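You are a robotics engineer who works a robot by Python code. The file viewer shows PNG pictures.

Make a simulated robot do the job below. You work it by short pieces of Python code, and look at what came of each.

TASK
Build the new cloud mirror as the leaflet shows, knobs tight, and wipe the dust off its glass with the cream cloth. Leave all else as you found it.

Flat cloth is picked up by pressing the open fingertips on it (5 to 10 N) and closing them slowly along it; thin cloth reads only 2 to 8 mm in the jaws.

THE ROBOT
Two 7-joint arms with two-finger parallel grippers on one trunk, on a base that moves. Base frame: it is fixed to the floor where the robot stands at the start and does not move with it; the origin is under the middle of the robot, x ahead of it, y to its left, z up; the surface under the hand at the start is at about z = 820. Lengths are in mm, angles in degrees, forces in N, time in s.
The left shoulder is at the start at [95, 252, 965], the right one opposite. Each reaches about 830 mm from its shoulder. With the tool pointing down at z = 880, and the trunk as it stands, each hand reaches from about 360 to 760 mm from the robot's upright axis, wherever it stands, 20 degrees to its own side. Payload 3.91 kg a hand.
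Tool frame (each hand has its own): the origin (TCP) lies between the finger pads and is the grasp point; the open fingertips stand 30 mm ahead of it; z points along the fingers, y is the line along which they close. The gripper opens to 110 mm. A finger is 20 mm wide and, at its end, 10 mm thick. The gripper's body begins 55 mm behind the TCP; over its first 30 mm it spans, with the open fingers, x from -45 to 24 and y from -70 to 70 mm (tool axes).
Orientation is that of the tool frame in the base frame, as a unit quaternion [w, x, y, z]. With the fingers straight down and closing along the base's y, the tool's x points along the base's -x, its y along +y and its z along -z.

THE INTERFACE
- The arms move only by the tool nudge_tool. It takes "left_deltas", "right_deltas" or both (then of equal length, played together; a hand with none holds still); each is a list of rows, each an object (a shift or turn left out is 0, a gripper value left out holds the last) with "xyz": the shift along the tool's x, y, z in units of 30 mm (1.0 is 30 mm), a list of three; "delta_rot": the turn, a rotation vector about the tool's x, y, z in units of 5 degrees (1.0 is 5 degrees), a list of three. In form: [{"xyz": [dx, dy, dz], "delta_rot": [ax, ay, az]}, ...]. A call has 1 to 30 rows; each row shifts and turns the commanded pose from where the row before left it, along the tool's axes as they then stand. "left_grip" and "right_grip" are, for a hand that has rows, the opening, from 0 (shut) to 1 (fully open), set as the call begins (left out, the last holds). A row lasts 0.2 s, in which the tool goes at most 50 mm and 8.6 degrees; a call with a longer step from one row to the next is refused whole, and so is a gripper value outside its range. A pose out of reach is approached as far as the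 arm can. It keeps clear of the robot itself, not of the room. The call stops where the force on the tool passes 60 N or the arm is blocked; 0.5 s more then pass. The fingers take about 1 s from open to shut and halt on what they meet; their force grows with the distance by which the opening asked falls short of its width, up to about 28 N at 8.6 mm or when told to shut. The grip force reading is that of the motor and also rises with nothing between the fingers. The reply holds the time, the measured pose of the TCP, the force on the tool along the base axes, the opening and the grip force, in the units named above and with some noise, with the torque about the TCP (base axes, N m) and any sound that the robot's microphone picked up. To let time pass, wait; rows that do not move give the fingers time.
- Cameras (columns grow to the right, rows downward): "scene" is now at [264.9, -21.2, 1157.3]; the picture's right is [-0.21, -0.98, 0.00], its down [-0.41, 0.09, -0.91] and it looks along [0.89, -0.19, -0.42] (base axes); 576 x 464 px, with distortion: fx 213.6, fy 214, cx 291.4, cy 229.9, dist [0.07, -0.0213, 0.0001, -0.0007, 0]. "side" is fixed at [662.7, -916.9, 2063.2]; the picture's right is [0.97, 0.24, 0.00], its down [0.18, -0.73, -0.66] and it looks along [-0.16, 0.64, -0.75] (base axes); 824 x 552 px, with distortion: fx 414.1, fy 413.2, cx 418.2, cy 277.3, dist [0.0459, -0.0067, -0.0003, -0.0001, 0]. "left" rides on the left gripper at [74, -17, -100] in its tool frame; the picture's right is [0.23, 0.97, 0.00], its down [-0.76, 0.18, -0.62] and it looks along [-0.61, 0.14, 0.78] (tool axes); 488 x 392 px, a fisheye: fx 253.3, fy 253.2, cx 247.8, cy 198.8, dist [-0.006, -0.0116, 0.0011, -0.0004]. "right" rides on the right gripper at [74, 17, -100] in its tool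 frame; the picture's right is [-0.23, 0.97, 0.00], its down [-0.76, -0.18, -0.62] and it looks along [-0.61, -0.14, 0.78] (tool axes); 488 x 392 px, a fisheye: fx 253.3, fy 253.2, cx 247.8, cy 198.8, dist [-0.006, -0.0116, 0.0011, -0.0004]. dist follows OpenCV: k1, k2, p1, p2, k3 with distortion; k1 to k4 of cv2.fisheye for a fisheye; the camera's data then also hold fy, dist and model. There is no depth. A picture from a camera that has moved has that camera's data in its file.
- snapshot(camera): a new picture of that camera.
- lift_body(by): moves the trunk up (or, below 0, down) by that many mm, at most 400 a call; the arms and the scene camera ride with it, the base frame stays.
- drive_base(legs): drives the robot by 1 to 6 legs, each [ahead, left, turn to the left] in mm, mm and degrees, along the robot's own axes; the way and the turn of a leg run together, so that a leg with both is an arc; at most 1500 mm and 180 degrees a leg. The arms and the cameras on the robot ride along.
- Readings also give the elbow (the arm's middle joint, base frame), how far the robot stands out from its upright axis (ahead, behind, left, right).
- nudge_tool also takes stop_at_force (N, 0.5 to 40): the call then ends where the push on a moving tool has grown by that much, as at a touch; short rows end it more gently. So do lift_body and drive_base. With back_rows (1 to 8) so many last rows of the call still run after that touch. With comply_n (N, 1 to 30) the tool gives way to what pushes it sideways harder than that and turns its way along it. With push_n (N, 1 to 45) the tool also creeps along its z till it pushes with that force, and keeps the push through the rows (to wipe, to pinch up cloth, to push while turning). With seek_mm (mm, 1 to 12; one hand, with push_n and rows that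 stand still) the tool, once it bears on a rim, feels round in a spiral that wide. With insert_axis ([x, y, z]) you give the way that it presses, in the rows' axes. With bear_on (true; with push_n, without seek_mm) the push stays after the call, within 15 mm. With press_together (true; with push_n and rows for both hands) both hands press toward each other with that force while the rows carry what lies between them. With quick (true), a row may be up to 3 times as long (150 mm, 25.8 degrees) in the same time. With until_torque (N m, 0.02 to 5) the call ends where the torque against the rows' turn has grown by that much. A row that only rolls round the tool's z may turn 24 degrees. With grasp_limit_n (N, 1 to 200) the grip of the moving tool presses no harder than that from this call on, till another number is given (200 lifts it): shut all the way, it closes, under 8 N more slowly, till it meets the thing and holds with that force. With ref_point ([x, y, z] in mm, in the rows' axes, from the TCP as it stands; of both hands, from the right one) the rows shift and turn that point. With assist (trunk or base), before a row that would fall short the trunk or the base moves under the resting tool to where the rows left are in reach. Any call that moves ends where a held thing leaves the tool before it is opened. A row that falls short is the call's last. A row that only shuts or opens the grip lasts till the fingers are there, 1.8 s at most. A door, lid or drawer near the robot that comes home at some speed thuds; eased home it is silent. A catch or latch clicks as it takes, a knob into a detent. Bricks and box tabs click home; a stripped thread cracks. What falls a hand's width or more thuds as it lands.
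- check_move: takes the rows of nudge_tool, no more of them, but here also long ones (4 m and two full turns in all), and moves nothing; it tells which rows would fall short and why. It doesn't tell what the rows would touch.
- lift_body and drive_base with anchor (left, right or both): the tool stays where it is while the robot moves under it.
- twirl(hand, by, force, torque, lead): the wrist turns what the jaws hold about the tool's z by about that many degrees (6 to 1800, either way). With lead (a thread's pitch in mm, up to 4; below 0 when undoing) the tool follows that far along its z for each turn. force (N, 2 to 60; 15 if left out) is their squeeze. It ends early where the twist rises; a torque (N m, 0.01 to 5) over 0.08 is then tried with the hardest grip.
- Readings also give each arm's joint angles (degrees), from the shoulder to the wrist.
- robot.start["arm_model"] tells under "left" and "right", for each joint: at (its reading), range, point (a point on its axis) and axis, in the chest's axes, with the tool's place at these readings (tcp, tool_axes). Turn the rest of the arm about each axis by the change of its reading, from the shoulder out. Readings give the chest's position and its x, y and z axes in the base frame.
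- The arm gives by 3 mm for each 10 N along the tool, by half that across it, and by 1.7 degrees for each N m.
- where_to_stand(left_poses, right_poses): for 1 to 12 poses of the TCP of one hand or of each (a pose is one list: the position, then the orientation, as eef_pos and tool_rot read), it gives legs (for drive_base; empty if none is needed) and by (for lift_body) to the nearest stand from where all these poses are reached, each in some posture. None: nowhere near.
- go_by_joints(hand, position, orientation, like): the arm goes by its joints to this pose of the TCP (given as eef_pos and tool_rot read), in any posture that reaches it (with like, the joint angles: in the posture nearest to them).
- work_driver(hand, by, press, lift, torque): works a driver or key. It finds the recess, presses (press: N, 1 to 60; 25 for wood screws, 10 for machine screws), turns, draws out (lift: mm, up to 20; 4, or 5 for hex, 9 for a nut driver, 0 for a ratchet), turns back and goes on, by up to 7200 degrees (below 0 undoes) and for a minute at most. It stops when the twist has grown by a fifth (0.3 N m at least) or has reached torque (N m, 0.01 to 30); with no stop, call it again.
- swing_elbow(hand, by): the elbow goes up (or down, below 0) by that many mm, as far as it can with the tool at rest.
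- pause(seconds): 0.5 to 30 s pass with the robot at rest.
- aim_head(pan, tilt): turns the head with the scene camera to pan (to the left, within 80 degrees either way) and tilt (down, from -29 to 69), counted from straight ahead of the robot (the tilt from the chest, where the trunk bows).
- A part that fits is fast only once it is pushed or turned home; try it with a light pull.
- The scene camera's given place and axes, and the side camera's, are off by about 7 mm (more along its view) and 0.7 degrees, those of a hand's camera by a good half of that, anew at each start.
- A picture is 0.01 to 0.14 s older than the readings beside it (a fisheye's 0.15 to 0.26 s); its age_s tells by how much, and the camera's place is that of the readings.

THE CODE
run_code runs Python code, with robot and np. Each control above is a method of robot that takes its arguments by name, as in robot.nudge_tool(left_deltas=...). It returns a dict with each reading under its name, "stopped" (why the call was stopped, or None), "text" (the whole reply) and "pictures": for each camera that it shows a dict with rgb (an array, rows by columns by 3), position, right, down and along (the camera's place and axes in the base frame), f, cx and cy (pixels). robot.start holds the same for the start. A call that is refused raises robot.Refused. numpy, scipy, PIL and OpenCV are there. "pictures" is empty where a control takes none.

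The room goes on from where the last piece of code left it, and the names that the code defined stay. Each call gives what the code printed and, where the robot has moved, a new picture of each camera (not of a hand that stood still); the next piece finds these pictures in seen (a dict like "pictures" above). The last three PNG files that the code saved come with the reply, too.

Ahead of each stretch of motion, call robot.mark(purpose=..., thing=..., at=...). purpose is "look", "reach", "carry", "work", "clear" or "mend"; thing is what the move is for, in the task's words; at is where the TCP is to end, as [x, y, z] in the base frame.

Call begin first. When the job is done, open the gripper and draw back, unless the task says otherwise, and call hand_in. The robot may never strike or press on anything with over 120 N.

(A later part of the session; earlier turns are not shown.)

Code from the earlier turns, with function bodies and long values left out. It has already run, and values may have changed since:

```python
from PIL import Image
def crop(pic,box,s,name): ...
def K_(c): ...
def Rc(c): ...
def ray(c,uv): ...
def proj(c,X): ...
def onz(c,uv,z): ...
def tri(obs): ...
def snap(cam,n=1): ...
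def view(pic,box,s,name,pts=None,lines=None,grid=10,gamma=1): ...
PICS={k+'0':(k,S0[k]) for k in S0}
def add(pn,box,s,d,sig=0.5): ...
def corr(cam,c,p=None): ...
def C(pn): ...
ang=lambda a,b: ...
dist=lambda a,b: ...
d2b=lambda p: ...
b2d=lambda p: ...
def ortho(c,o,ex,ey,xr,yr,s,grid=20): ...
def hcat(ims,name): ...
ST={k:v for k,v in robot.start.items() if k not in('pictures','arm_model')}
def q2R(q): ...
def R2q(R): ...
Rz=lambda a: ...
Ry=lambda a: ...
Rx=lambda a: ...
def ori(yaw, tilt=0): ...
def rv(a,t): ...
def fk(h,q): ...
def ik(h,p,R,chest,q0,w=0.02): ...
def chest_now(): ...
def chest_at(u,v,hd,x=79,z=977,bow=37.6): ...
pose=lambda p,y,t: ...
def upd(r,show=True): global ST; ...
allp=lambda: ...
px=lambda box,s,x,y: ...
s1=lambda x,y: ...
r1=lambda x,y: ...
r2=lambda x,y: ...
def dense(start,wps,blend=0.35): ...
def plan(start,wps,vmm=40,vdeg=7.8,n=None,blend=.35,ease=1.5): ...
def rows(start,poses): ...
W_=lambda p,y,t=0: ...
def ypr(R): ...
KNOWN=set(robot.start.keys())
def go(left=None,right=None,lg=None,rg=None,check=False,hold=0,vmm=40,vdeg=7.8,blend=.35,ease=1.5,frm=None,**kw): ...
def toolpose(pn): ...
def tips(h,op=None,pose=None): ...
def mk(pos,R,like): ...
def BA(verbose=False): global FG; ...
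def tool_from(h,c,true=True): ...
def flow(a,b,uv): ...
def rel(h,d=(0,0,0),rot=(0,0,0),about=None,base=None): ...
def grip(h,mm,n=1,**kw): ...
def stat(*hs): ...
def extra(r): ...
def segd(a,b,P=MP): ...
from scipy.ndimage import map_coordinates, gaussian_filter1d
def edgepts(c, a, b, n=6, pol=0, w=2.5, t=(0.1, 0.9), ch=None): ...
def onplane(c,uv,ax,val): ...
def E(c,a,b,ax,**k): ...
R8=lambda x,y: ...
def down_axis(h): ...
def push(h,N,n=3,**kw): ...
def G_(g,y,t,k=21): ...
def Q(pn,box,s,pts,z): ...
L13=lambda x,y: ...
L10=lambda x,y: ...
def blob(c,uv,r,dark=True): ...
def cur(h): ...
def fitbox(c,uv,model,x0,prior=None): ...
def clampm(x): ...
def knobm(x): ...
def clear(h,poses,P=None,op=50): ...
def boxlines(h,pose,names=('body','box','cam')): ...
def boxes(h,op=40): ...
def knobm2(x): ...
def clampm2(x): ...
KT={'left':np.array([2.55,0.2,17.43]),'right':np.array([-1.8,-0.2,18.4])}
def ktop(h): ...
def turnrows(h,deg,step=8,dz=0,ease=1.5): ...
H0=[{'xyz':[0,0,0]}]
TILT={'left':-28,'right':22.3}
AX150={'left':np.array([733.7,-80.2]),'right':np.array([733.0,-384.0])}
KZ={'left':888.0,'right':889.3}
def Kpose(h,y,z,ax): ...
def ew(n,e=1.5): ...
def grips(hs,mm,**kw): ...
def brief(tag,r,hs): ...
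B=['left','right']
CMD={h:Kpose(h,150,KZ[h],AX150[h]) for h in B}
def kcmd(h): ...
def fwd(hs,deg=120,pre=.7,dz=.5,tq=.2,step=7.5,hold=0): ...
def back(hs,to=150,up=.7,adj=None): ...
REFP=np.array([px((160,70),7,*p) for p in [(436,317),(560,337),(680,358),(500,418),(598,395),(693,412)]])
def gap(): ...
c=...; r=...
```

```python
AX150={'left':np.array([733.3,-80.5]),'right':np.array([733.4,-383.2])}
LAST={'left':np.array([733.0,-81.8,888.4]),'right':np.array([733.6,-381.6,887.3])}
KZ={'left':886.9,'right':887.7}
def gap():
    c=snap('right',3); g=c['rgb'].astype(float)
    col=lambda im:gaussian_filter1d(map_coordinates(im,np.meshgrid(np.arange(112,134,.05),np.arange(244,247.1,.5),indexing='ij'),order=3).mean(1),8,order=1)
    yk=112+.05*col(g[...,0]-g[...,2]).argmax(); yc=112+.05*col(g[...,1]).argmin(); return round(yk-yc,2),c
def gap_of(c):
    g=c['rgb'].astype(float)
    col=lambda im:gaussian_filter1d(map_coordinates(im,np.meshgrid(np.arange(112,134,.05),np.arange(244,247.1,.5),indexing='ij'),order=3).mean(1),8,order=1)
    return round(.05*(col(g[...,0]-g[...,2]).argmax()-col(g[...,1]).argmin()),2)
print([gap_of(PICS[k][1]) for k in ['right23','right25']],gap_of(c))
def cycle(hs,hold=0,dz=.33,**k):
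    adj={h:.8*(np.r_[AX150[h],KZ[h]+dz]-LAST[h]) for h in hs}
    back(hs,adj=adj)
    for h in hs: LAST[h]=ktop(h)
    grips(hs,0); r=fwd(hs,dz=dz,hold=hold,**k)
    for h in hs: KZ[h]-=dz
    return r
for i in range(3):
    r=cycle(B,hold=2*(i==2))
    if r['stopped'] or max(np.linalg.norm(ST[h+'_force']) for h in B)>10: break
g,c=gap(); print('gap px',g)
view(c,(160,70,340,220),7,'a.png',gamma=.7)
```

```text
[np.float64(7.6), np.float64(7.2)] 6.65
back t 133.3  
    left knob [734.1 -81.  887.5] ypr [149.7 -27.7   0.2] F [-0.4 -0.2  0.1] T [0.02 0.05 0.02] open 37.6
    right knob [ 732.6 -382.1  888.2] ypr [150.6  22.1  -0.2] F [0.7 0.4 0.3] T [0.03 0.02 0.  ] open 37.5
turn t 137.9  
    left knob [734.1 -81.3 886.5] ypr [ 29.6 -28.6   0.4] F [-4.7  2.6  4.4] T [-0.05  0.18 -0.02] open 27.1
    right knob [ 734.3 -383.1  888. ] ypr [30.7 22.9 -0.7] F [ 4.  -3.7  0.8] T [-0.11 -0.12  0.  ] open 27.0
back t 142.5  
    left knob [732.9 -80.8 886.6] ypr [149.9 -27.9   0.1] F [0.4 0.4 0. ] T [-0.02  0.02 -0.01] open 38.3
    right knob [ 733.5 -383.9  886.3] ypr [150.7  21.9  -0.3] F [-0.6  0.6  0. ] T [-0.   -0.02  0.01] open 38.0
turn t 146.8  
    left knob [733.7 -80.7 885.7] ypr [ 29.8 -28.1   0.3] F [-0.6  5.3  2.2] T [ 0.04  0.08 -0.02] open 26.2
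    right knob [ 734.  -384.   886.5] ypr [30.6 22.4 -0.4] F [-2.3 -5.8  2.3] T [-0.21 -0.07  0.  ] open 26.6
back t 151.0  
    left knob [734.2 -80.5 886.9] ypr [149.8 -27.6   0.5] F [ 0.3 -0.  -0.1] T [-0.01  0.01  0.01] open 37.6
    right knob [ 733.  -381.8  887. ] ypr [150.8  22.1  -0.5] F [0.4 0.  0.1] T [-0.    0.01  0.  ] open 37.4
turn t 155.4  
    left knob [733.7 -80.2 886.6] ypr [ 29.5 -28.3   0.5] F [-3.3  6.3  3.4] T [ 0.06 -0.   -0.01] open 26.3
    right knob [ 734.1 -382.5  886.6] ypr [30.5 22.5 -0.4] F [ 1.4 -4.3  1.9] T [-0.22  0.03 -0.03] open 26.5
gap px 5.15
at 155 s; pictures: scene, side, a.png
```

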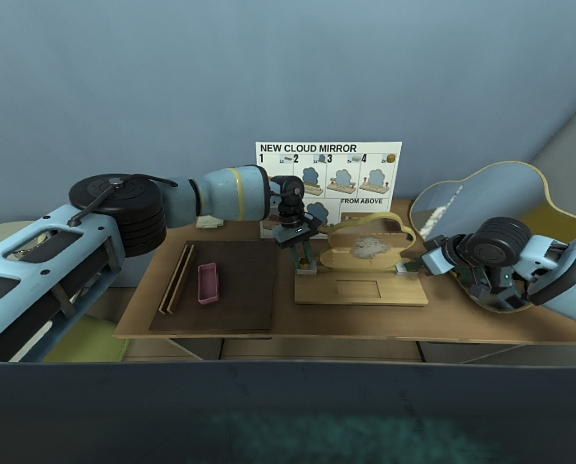

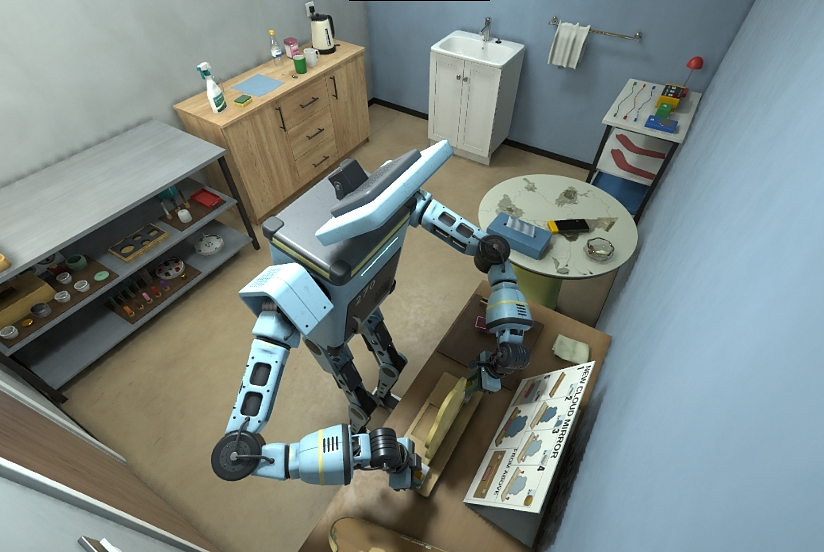

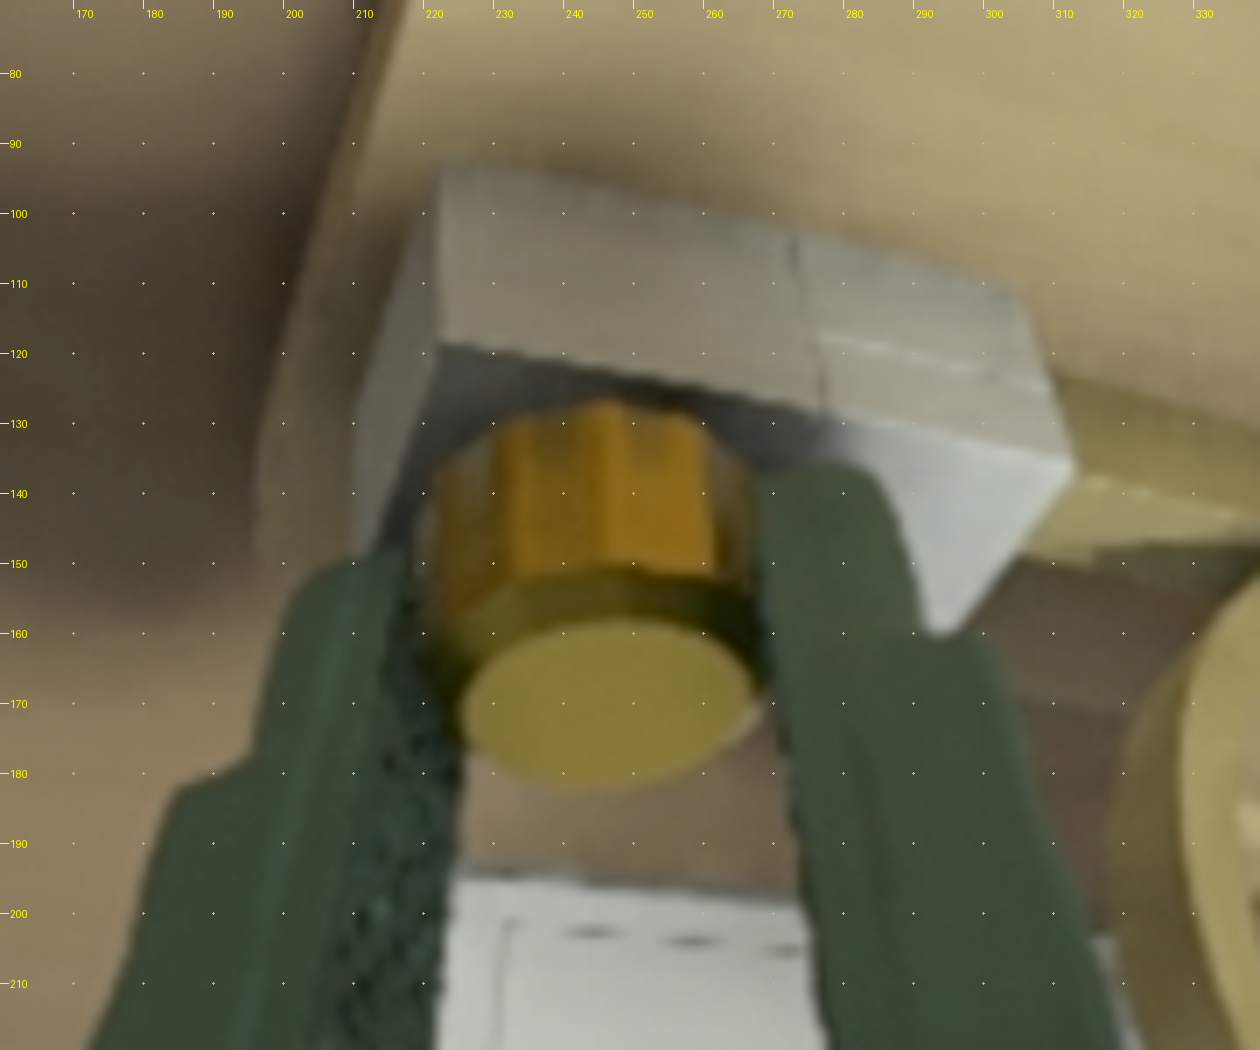

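```python
SH={'left':np.array([-.3,.5,0]),'right':np.array([.3,-.5,0])}; SHD={h:np.zeros(3) for h in B}
def fwd(hs,deg=120,pre=.7,dz=.5,tq=.2,step=7.5,hold=0):
    A={}; n=int(np.ceil(deg/step+1)); new={}
    for h in hs:
        Ps=[rel(h,np.array((0,0,-pre-dz*s))+SH[h]*s,(0,0,-deg*s),about=kcmd(h),base=CMD[h]) for s in ew(n)]
        A[h+'_deltas']=rows(CMD[h],Ps)+H0*hold; new[h]=Ps[-1]; SHD[h]=SH[h]
    r=upd(robot.nudge_tool(**A,until_torque=tq),False); brief('turn',r,hs)
    for h in hs: CMD[h]=cur(h) if r['stopped'] else new[h]
    return r
def cycle(hs,hold=0,dz=.3,**k):
    adj={h:.45*(np.r_[AX150[h],KZ[h]+dz]-LAST[h])-SHD[h] for h in hs}
    back(hs,adj=adj)
    for h in hs: LAST[h]=ktop(h)
    grips(hs,0); r=fwd(hs,dz=dz,hold=hold,**k)
    for h in hs: KZ[h]-=dz
    return r
KZ={'left':886.2,'right':886.9}
for i in range(5):
    r=cycle(B,hold=2*(i==4),tq=.15)
    if r['stopped'] or max(np.linalg.norm(ST[h+'_force']) for h in B)>11 or max(abs(ST[h+'_torque'][2]) for h in B)>.12: break
g,c=gap(); print('gap px',g)
view(c,(160,70,340,220),7,'a.png',gamma=.7)
```

```text
back t 159.7  
    left knob [733.2 -80.9 886. ] ypr [149.7 -27.7   0.5] F [-0.5 -0.6  0.5] T [-0.01  0.01 -0.04] open 37.6
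    right knob [ 733.5 -381.9  887.1] ypr [150.8  22.1  -0.4] F [-0.3  0.5 -0.1] T [0. 0. 0.] open 37.7
turn t 164.0  
    left knob [734.5 -80.8 886.8] ypr [ 29.4 -28.2   0.5] F [-1.1  5.6  2.3] T [ 0.12  0.03 -0.03] open 27.4
    right knob [ 734.1 -383.4  886.2] ypr [30.9 22.5 -0.4] F [-3.7 -4.4 -0.4] T [-0.25 -0.   -0.01] open 26.9
back t 168.3  
    left knob [733.2 -82.2 886.2] ypr [149.9 -27.5   0.4] F [-0.7 -0.8  0.4] T [-0.01 -0.01  0.02] open 38.1
    right knob [ 733.6 -381.3  887.7] ypr [150.9  21.8  -0.3] F [-0.2  0.  -0.5] T [-0.01  0.04  0.04] open 38.4
turn t 172.9  
    left knob [734.6 -80.  886. ] ypr [ 29.8 -28.2   0.4] F [1.2 3.9 1.9] T [ 0.02 -0.   -0.02] open 26.7
    right knob [ 734.4 -383.   887.7] ypr [31.1 22.5 -0.4] F [-2.6 -4.4  0.5] T [0.01 0.14 0.01] open 26.7
back t 177.2  
    left knob [732.9 -81.6 886.4] ypr [149.4 -27.5   0.4] F [-0.5  0.   0.4] T [-0.02  0.03  0.02] open 37.4
    right knob [ 733.5 -381.1  888.1] ypr [150.8  21.9  -0.4] F [ 0.  -0.8 -0.6] T [ 0.01  0.03 -0.02] open 37.6
turn t 181.6  
    left knob [734.1 -80.6 886.2] ypr [ 29.3 -28.2   0.7] F [-1.5  5.7  3.8] T [ 0.1   0.01 -0.06] open 26.6
    right knob [ 734.3 -383.   887.7] ypr [31.  22.5 -0.5] F [-1.4 -4.1 -0.1] T [-0.26 -0.01 -0.02] open 26.4
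back t 186.0  
    left knob [733.1 -81.8 885.7] ypr [149.1 -27.4  -0. ] F [-0.5 -0.3 -0.5] T [-0.02  0.04  0.05] open 37.6
    right knob [ 734.9 -383.4  887.7] ypr [150.9  21.9  -0.4] F [-0.1  0.2  0. ] T [-0.04  0.01  0.02] open 37.6
turn t 190.3  
    left knob [733.4 -80.9 884.9] ypr [ 29.6 -28.4   0.6] F [-0.   3.1  1.7] T [0.14 0.   0.07] open 27.4
    right knob [ 733.8 -383.7  887.8] ypr [31.1 22.6 -0.6] F [-1.7 -4.2 -0.4] T [-0.19 -0.01  0.  ] open 27.1
back t 194.7  
    left knob [732.7 -82.3 885.1] ypr [149.1 -27.5   0.4] F [ 0.3  0.4 -0.1] T [-0.02 -0.01  0.02] open 38.1
    right knob [ 733.7 -381.1  888.6] ypr [151.1  21.8  -0.5] F [-0.3  0.4  0.2] T [ 0.02  0.01 -0.02] open 38.3
turn t 196.4 stopped in row 3 (left hand): the torque grew by the amount asked; the commanded pose is now the measured one 
    left knob [733.9 -80.6 885.3] ypr [139.9 -27.6  -0.1] F [1.  1.4 0.6] T [ 0.04  0.15 -0.2 ] open 26.7
    right knob [ 732.6 -382.2  887.9] ypr [141.9  21.9  -0.2] F [-0.2  0.6  0.4] T [-0.08  0.03 -0.01] open 26.7
gap px 8.45
at 196 s; pictures: scene, right, left, side, a.png
```

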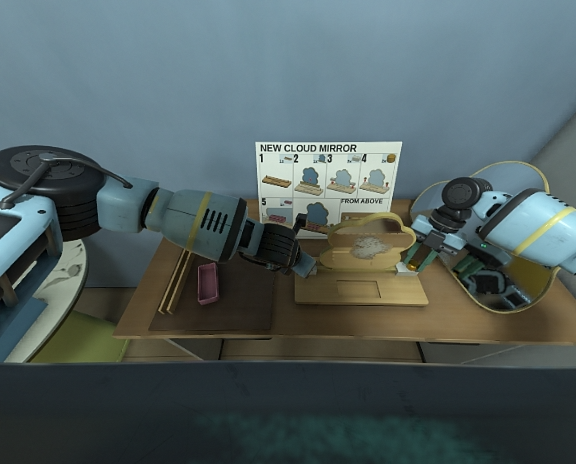

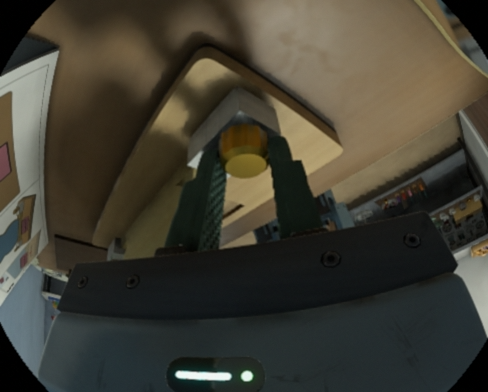

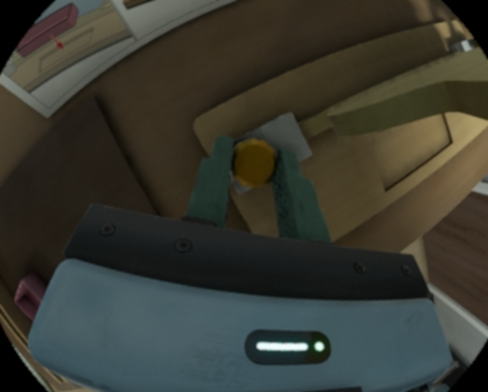

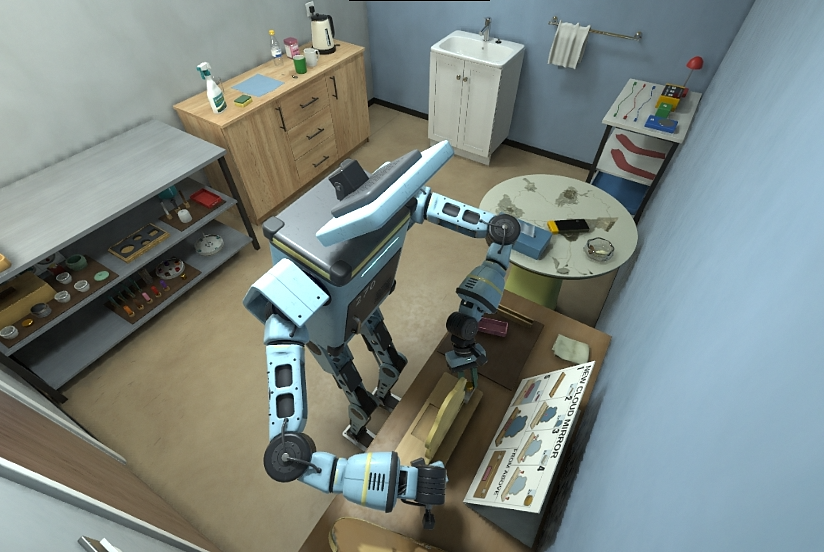

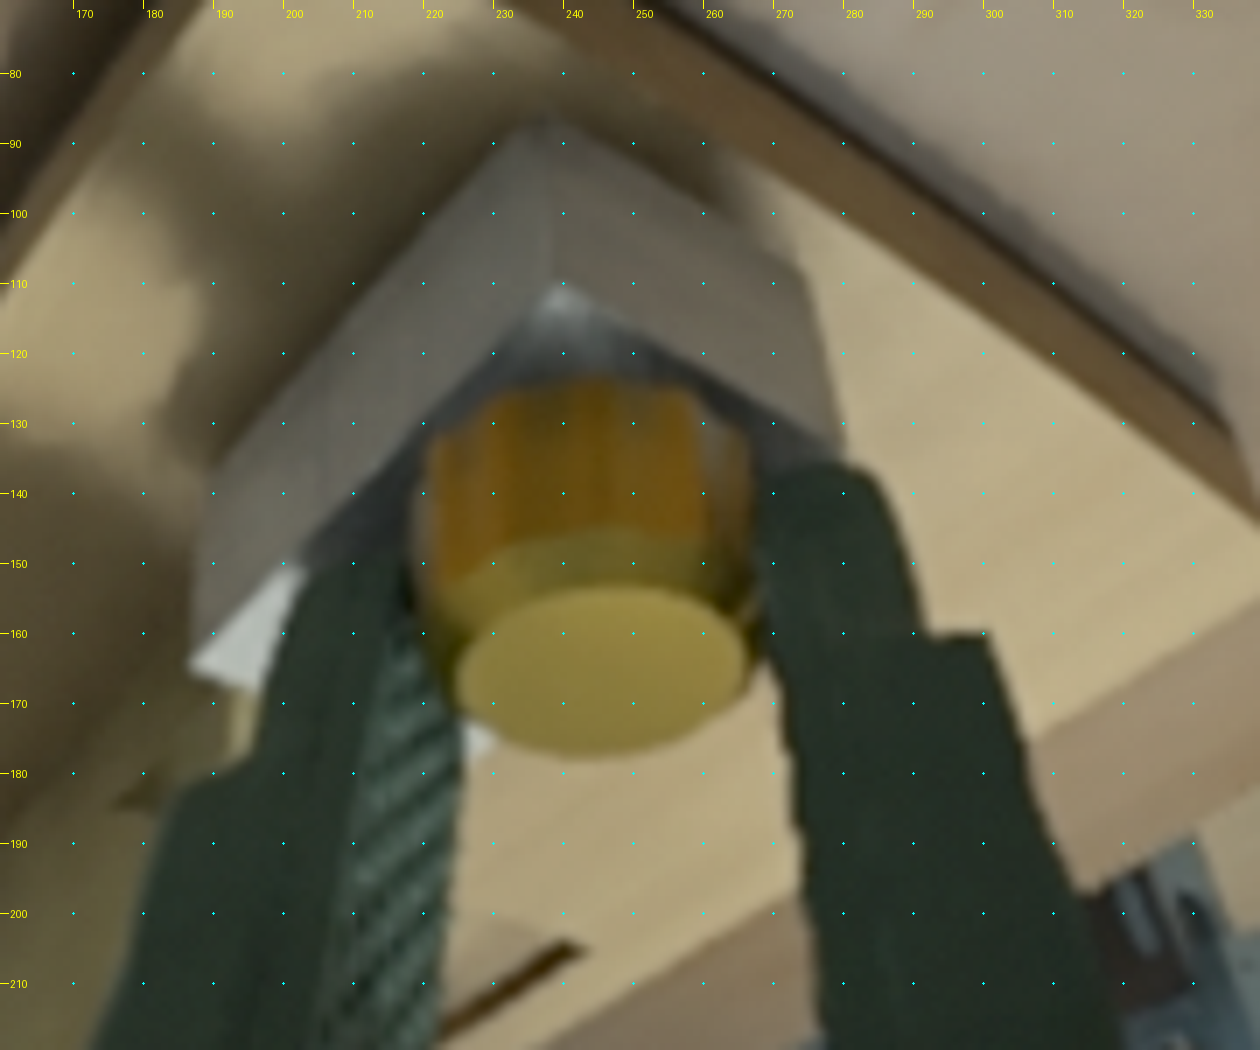

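```python
def snug(h,deg,step,tq):
    r=upd(robot.nudge_tool(**{h+'_deltas':turnrows(h,-deg,step,ease=0)+H0*2},ref_point=KT[h].tolist(),until_torque=tq),False); brief('snug',r,B); return r
robot.mark(purpose='work',thing='left knob, tightened',at=cur('left')[0].round().tolist())
c0=snap('left',3)
snug('left',40,1.5,.6)
c1=snap('left',3)
view(c0,(190,105,330,215),7,'a.png',gamma=.7);view(c1,(190,105,330,215),7,'b.png',gamma=.7)
```

```text
snug t 205.1  
    left knob [734.3 -84.1 884.4] ypr [100.3 -28.    0.2] F [ 0.  -4.1 -0.6] T [-0.21  0.08  0.09] open 27.4
    right knob [ 732.5 -382.3  887.9] ypr [141.8  21.9  -0.2] F [-0.8  1.   0.6] T [-0.04 -0.01 -0.03] open 26.7
at 205 s; pictures: scene, left, side, a.png, b.png
```

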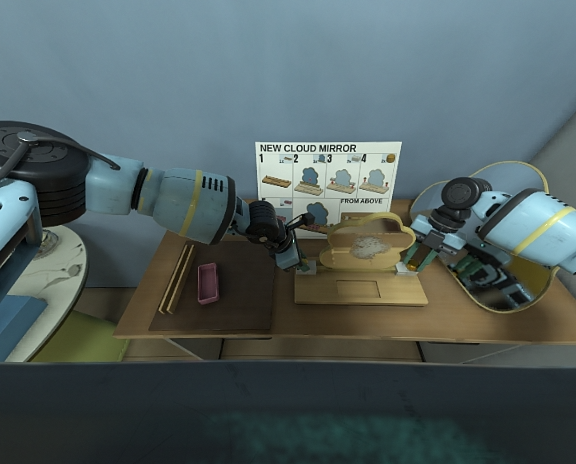

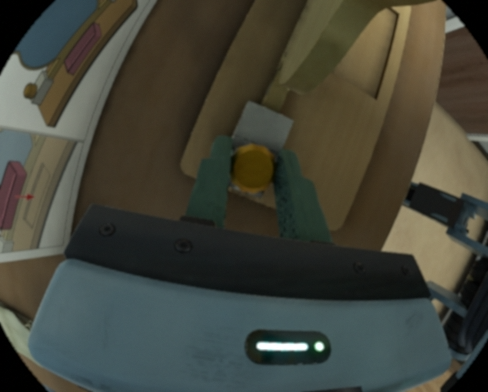

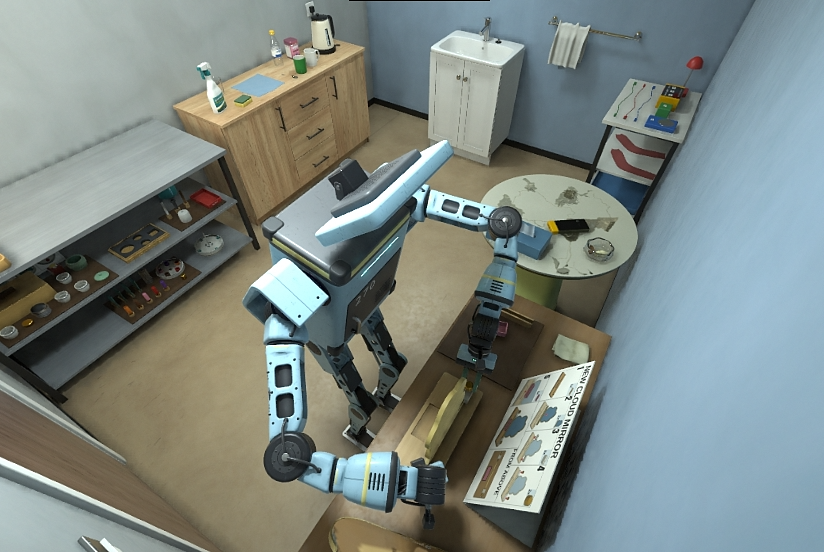

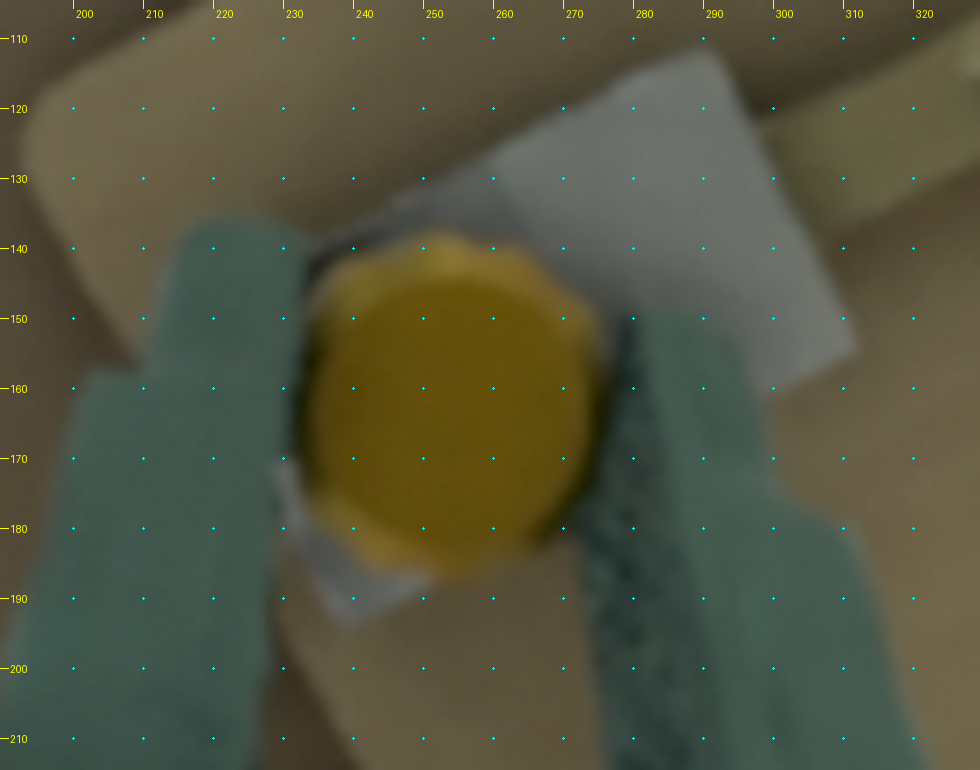

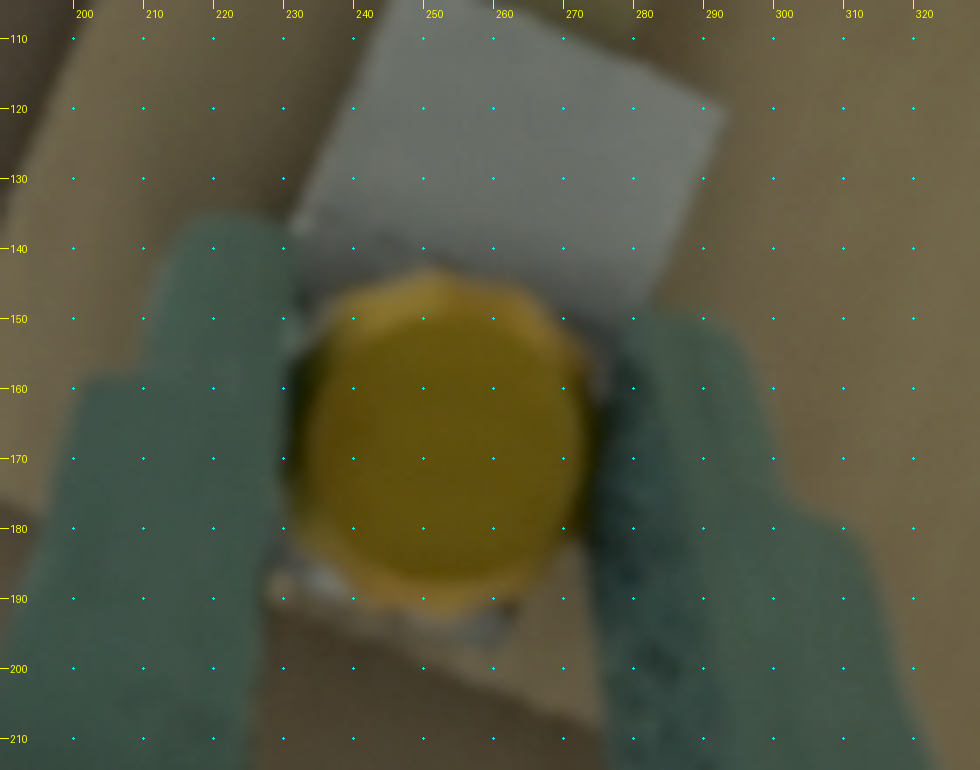

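```python
robot.mark(purpose='work',thing='right knob, screwed down',at=Kpose('right',30,885,AX150['right'])[0].round().tolist())
CMD['right']=cur('right'); SH['right']=np.zeros(3)
r=fwd(['right'],deg=111,pre=.3,dz=.3,tq=.15,step=6,hold=2)
g,c=gap(); print(g)
view(c,(160,70,340,220),7,'a.png',gamma=.7)
```

```text
turn t 206.8 stopped in row 6 (right hand): the torque grew by the amount asked; the commanded pose is now the measured one 
    right knob [ 733.7 -382.5  887.8] ypr [116.4  21.9  -0.3] F [0.3 0.4 0. ] T [ 0.03 -0.04 -0.18] open 26.3
3.95
at 207 s; pictures: scene, right, side, a.png
```

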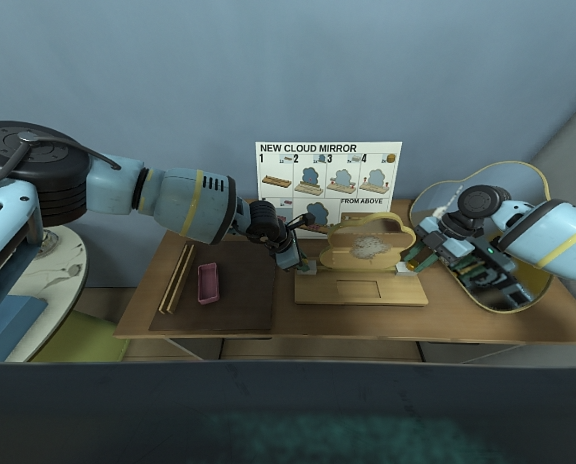

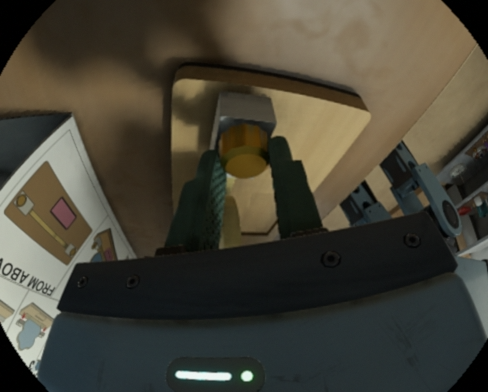

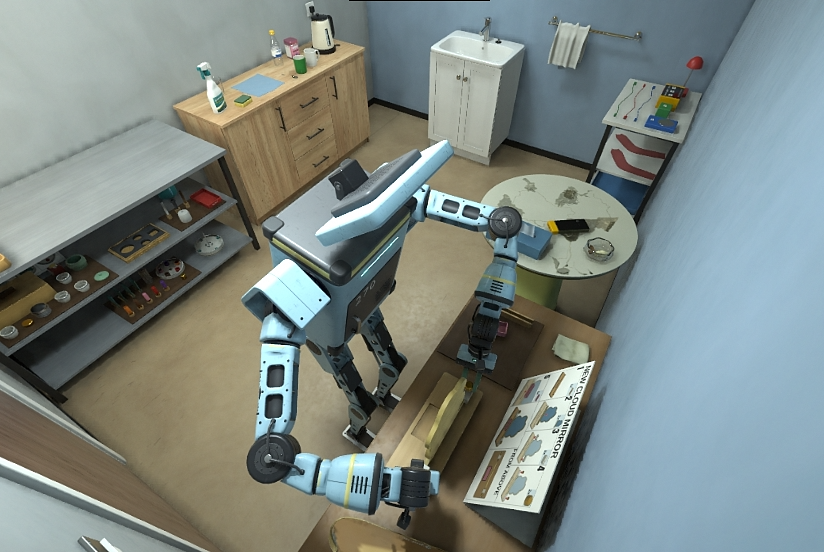

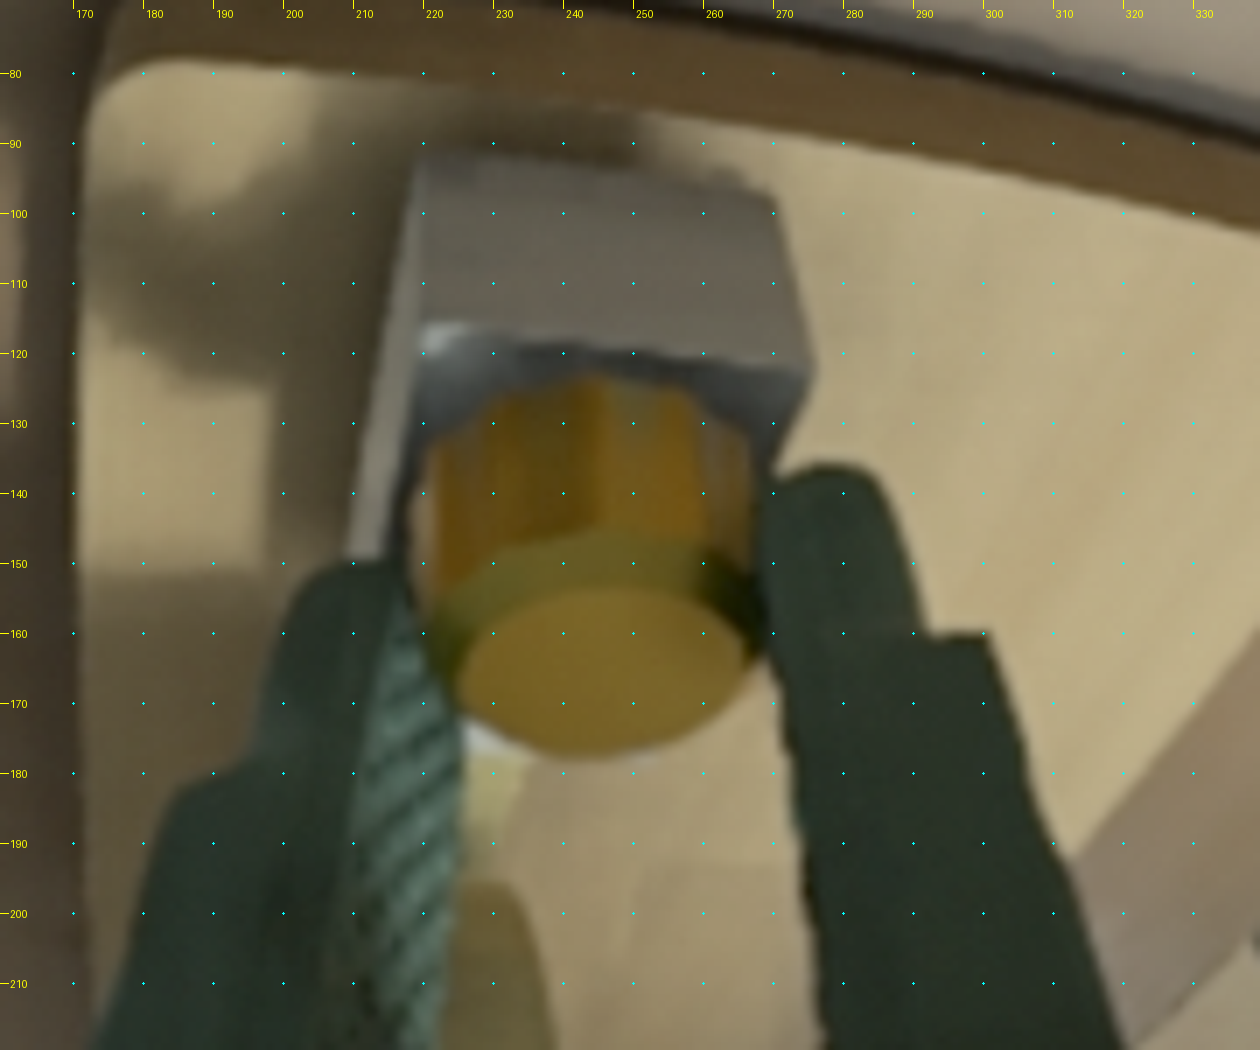

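```python
robot.mark(purpose='work',thing='right knob, tightened',at=cur('right')[0].round().tolist())
def axtq(h):
    p,R=cur(h); return float((np.array(ST[h+'_torque'])-np.cross(R@KT[h]/1000,ST[h+'_force']))[2])
def step(h,deg,stp=2.5,hold=0):
    r=upd(robot.nudge_tool(**{h+'_deltas':turnrows(h,-deg,stp,ease=0)+H0*hold},ref_point=KT[h].tolist()),False); brief('step',r,[h]); print('    twist',round(axtq(h),2)); return r
def cropim(c,box,s,g=.7): return Image.fromarray((255*(c['rgb']/255.)**g).astype(np.uint8)).crop(box).resize(((box[2]-box[0])*s,(box[3]-box[1])*s),Image.BICUBIC)
ims=[cropim(c,(205,105,285,195),5)]
for i in range(3):
    step('right',5); ims.append(cropim(snap('right',3),(205,105,285,195),5))
    if axtq('right')>.55: break
hcat(ims,'a.png')
```

```text
step t 207.8  
    right knob [ 733.1 -381.4  887.8] ypr [111.9  21.8  -0.2] F [ 0.6  0.1 -0.2] T [-0.01 -0.01  0.33] open 26.3
    twist 0.34
step t 208.4  
    right knob [ 732.3 -381.2  887.8] ypr [107.4  21.8  -0.3] F [2.6 0.4 1.2] T [-0.01 -0.01  0.37] open 26.3
    twist 0.39
step t 209.1  
    right knob [ 733.2 -381.6  887.6] ypr [102.7  21.7  -0.3] F [ 1.2  1.  -0.3] T [-0.02  0.04  0.51] open 26.4
    twist 0.52
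at 209 s; pictures: scene, right, side, a.png
```

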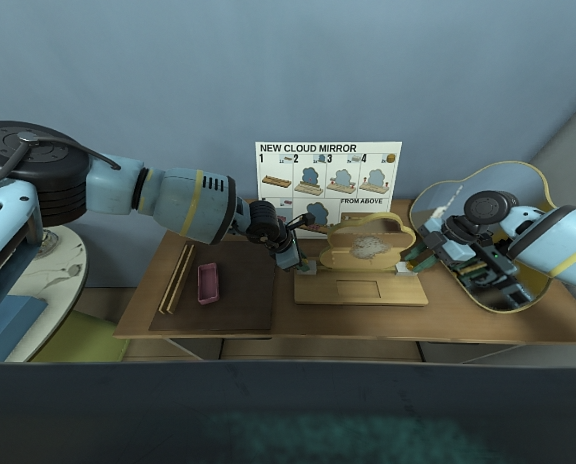

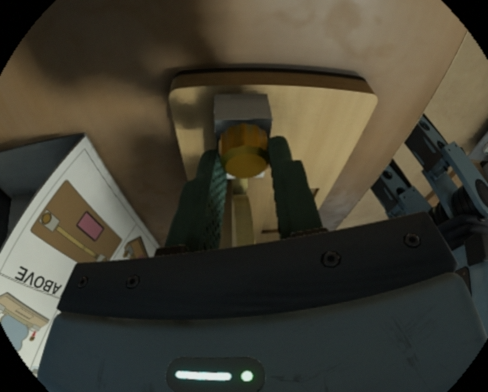

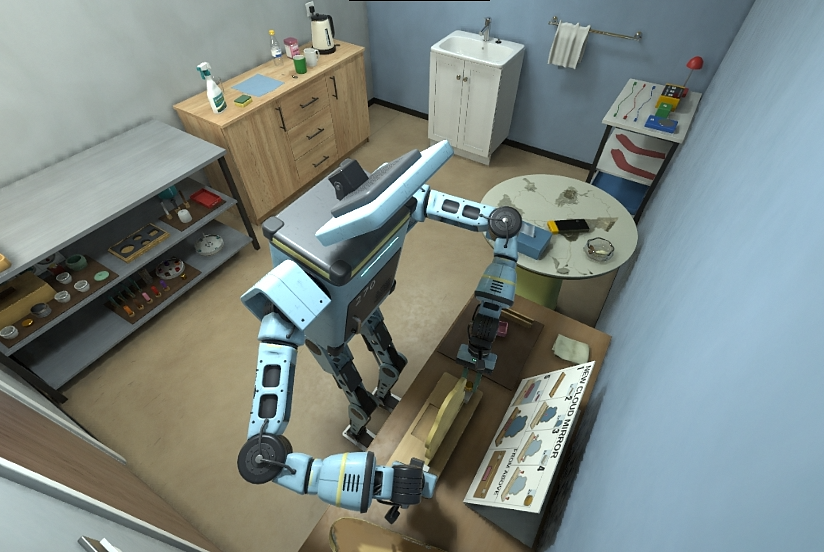

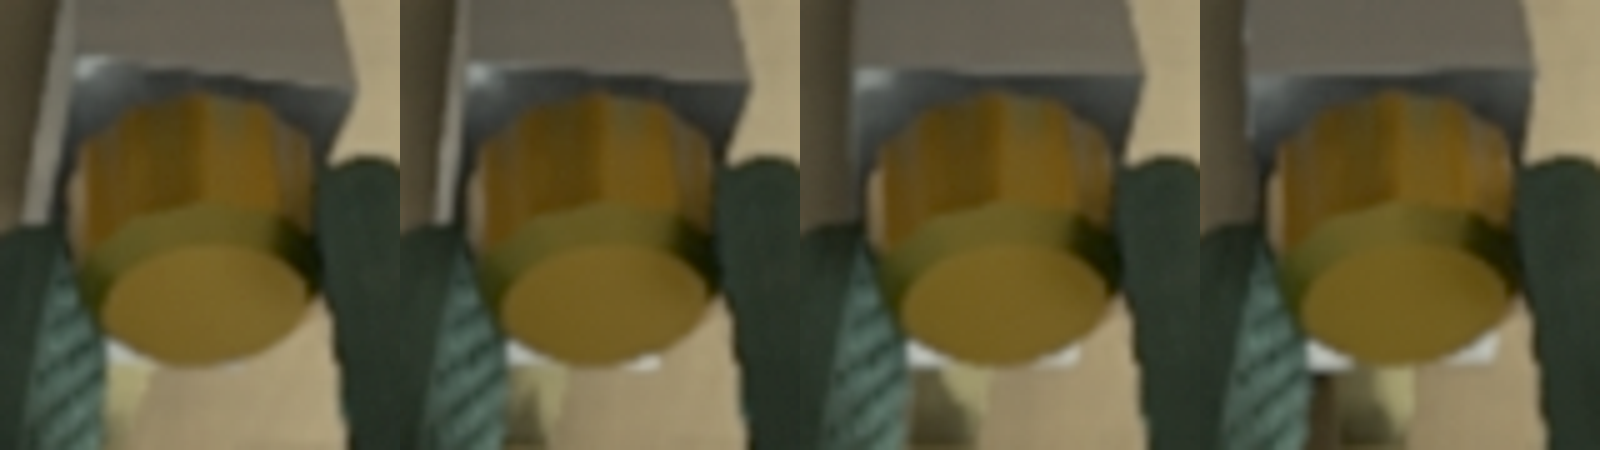

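```python
c=corr('left',snap('left',3)); pc,Rc_=tool_from('left',c); stat('left'); print(axtq('left'))
k=onz(c,px((190,105),7,443,449),884.5); KT['left']=Rc_.T@(k-pc); print(b2d(k),KT['left'])
robot.mark(purpose='work',thing='left knob, tightened',at=cur('left')[0].round().tolist())
ims=[cropim(c,(213,125,293,205),5)]
for i in range(2):
    r=step('left',4,2); ims.append(cropim(snap('left',3),(213,125,293,205),5))
    if axtq('left')>.48: break
print(r['text'])
hcat(ims,'a.png')
```

```text
left uvz [732.8 -73.3 899.5] (read [732.5 -72.8 898.4] ) ypr [100.24 -27.9    0.29] F [ 0.  -0.1  0.4] T [ 0.05 -0.17  0.1 ] open 27.4 28.3 q [ 104.   16. -123.   95.  -90.   29.   -2.] elbow [ 640.  263. 1233.]
0.0998410947057121
[734.17 -80.88 884.5 ] [-1.14  0.14 17.56]
step t 210.0  
    left knob [734.  -80.4 883.7] ypr [ 96.4 -28.    0.2] F [-2.4 -1.   0.7] T [-0.04 -0.    0.24] open 27.4
    twist 0.26
step t 210.7  
    left knob [733.6 -79.6 884.6] ypr [ 92.3 -27.9   0.1] F [0.7 0.1 0.2] T [-0.01 -0.03  0.21] open 27.6
    twist 0.2
time: 210.7
left_eef_pos: [677.9, -288.3, 900.0]
left_tool_rot: [-0.192, -0.59, 0.77, -0.146]
left_force: [0.7, -0.1, 0.2]
left_torque: [-0.02, -0.03, 0.21]
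left_opening: 27.6
left_grasp_force: 27.6
left_joint angles: [101.5, 17.1, -119.8, 92.8, -82.3, 33.1, -18.6]
left_elbow: [688.2, 65.6, 1223.5]
right_eef_pos: [585.1, -592.7, 903.0]
right_tool_rot: [0.142, -0.661, 0.726, 0.124]
right_force: [3.3, 1.9, -1.1]
right_torque: [-0.07, -0.19, 0.22]
right_opening: 26.4
right_grasp_force: 28.7
right_joint angles: [59.1, 58.9, -58.1, 92.4, 90.1, -78.4, -76.5]
right_elbow: [273.0, -695.3, 1120.4]
left joints allow a turn about the tool's z of: [150.0, -230.0]
trunk travel left (down, up): [-494.0, 21.0]
robot x, y, heading: [261.6, -144.7, -17.1]
stands out: [508.0, 280.0, 399.0, 599.0]
chest position: [263.2, -144.4, 1244.6]
chest axes: [[0.9338, -0.2889, -0.211], [0.2955, 0.9554, -0.0002], [0.2017, -0.0622, 0.9775]]
head pan, tilt: [-0.1, 50.1]
at 211 s; pictures: scene, left, side, a.png
```

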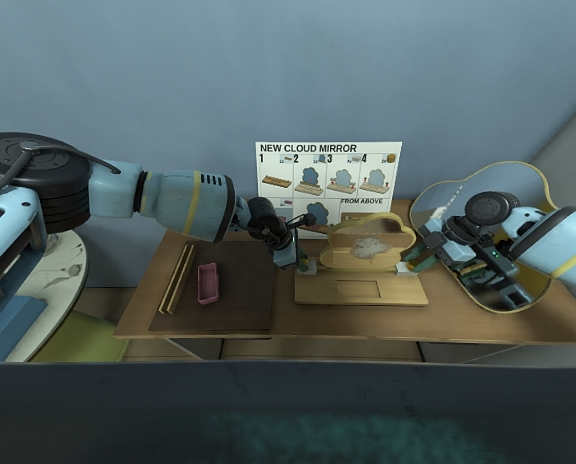

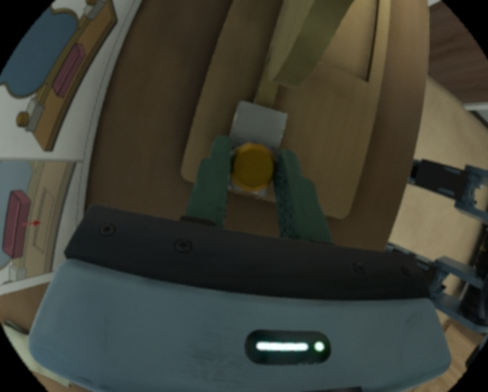

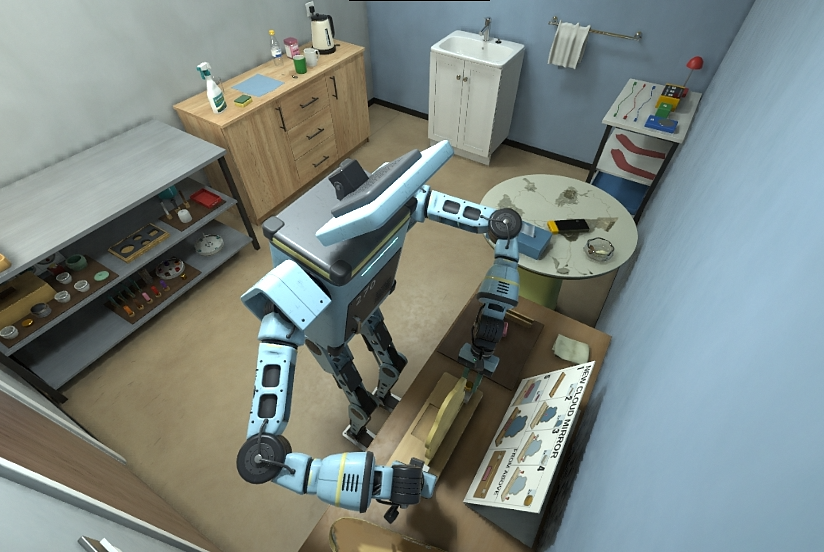

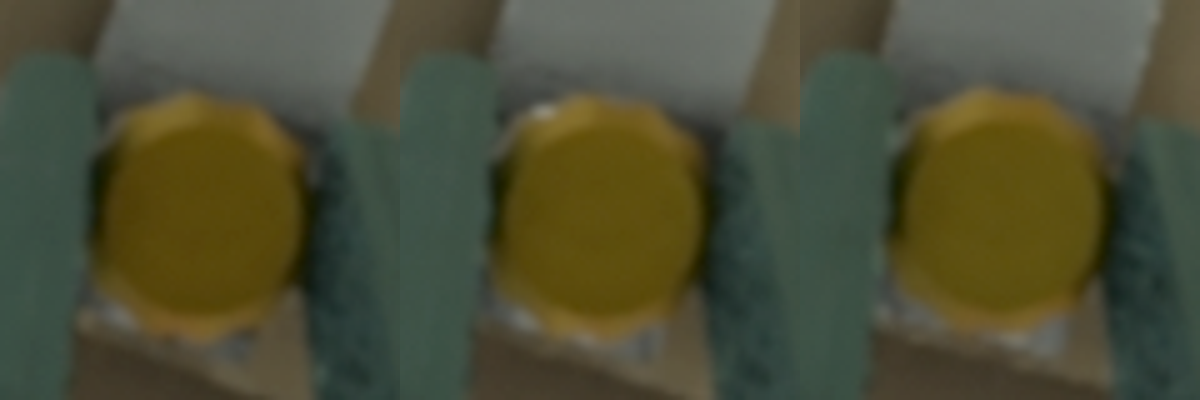

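```python
def phase(im,s,c0):
    a=np.array(im).astype(float); y=(a[...,0]-a[...,2])/(a.sum(2)+30); c0=np.array(c0,float)
    th=np.radians(np.r_[np.arange(-135,-24,1.),np.arange(50,156,1.)]); rr=np.arange(19,29,.05)*s
    for it in range(3):
        P=map_coordinates(y,[c0[1]+np.outer(np.sin(th),rr),c0[0]+np.outer(np.cos(th),rr)],order=1)
        lo=P[:,-15:].mean(1,keepdims=True); hi=P[:,:40].mean(1,keepdims=True); R_=19+.05*np.clip((P-lo)/(hi-lo),0,1).sum(1)
        A=np.c_[np.ones_like(th),np.cos(th),np.sin(th),np.cos(2*th),np.sin(2*th),np.cos(12*th),np.sin(12*th)]; x=np.linalg.lstsq(A,R_,rcond=None)[0]; c0+=x[1:3]*s
    return (c0/s).round(2),round(x[0],2),'amp',round(np.hypot(*x[5:]),2),'phase',round(np.degrees(np.arctan2(x[6],x[5]))/12,1)
for n,c in [('20',PICS['left20'][1]),('24',PICS['left24'][1]),('c0',c0)]: print(n,phase(cropim(c,(213,125,293,205),5),5,(208,190)))
for im in ims: print(phase(im,5,(200,216)))
```

```text
20 (array([41.61, 37.51]), np.float64(24.13), 'amp', np.float64(0.33), 'phase', np.float64(-4.2))
24 (array([41.73, 37.03]), np.float64(23.84), 'amp', np.float64(0.3), 'phase', np.float64(-5.0))
c0 (array([40.81, 37.87]), np.float64(23.69), 'amp', np.float64(0.53), 'phase', np.float64(-4.5))
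(array([39.89, 42.75]), np.float64(23.86), 'amp', np.float64(0.38), 'phase', np.float64(-4.2))
(array([40.07, 42.92]), np.float64(23.77), 'amp', np.float64(0.48), 'phase', np.float64(-7.8))
(array([39.37, 41.89]), np.float64(23.78), 'amp', np.float64(0.4), 'phase', np.float64(-10.7))
at 211 s; pictures: none, as the robot has not moved
```

```python
KT['left']=np.array([2.55,0.2,17.43])+ori(0,-28).T@np.array([0,0,-1.5])
grips(['left'],36)
r=upd(robot.nudge_tool(left_deltas=rows(cur('left'),plan(cur('left'),[Kpose('left',100.3,884.4,(734.1,-80.6))],10,5))+H0),False); brief('regrip',r,['left'])
r=grips(['left'],0); brief('grip',r,['left'])
ims=[cropim(snap('left',3),(213,125,293,205),5)]; print(phase(ims[-1],5,(205,190)))
for i in range(2):
    r=step('left',5,2.5); ims.append(cropim(snap('left',3),(213,125,293,205),5)); print(phase(ims[-1],5,(205,190)))
    if axtq('left')>.48: break
hcat(ims,'a.png')
```

```text
regrip t 212.2  
    left knob [734.7 -80.2 884. ] ypr [100.3 -28.    0.4] F [-0.1 -1.2  0.6] T [-0.02  0.04  0.01] open 35.8
grip t 212.7  
    left knob [733.4 -80.6 884.3] ypr [100.3 -28.1   0.5] F [-2.5 -0.5  0.3] T [-0.01  0.03 -0.13] open 27.1
(array([41.16, 37.28]), np.float64(23.9), 'amp', np.float64(0.36), 'phase', np.float64(-3.2))
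step t 213.4  
    left knob [734.3 -81.8 883.3] ypr [ 95.9 -28.1   0.4] F [-3.4 -2.3 -0.2] T [0.01 0.09 0.13] open 27.2
    twist 0.17
(array([40.74, 37.98]), np.float64(23.77), 'amp', np.float64(0.39), 'phase', np.float64(-6.3))
step t 214.1  
    left knob [733.6 -80.7 883.9] ypr [ 90.8 -28.    0.2] F [-3.9  0.5  0. ] T [0.03 0.08 0.17] open 27.2
    twist 0.21
(array([40.42, 37.55]), np.float64(23.69), 'amp', np.float64(0.51), 'phase', np.float64(-10.4))
at 214 s; pictures: scene, side, a.png
```

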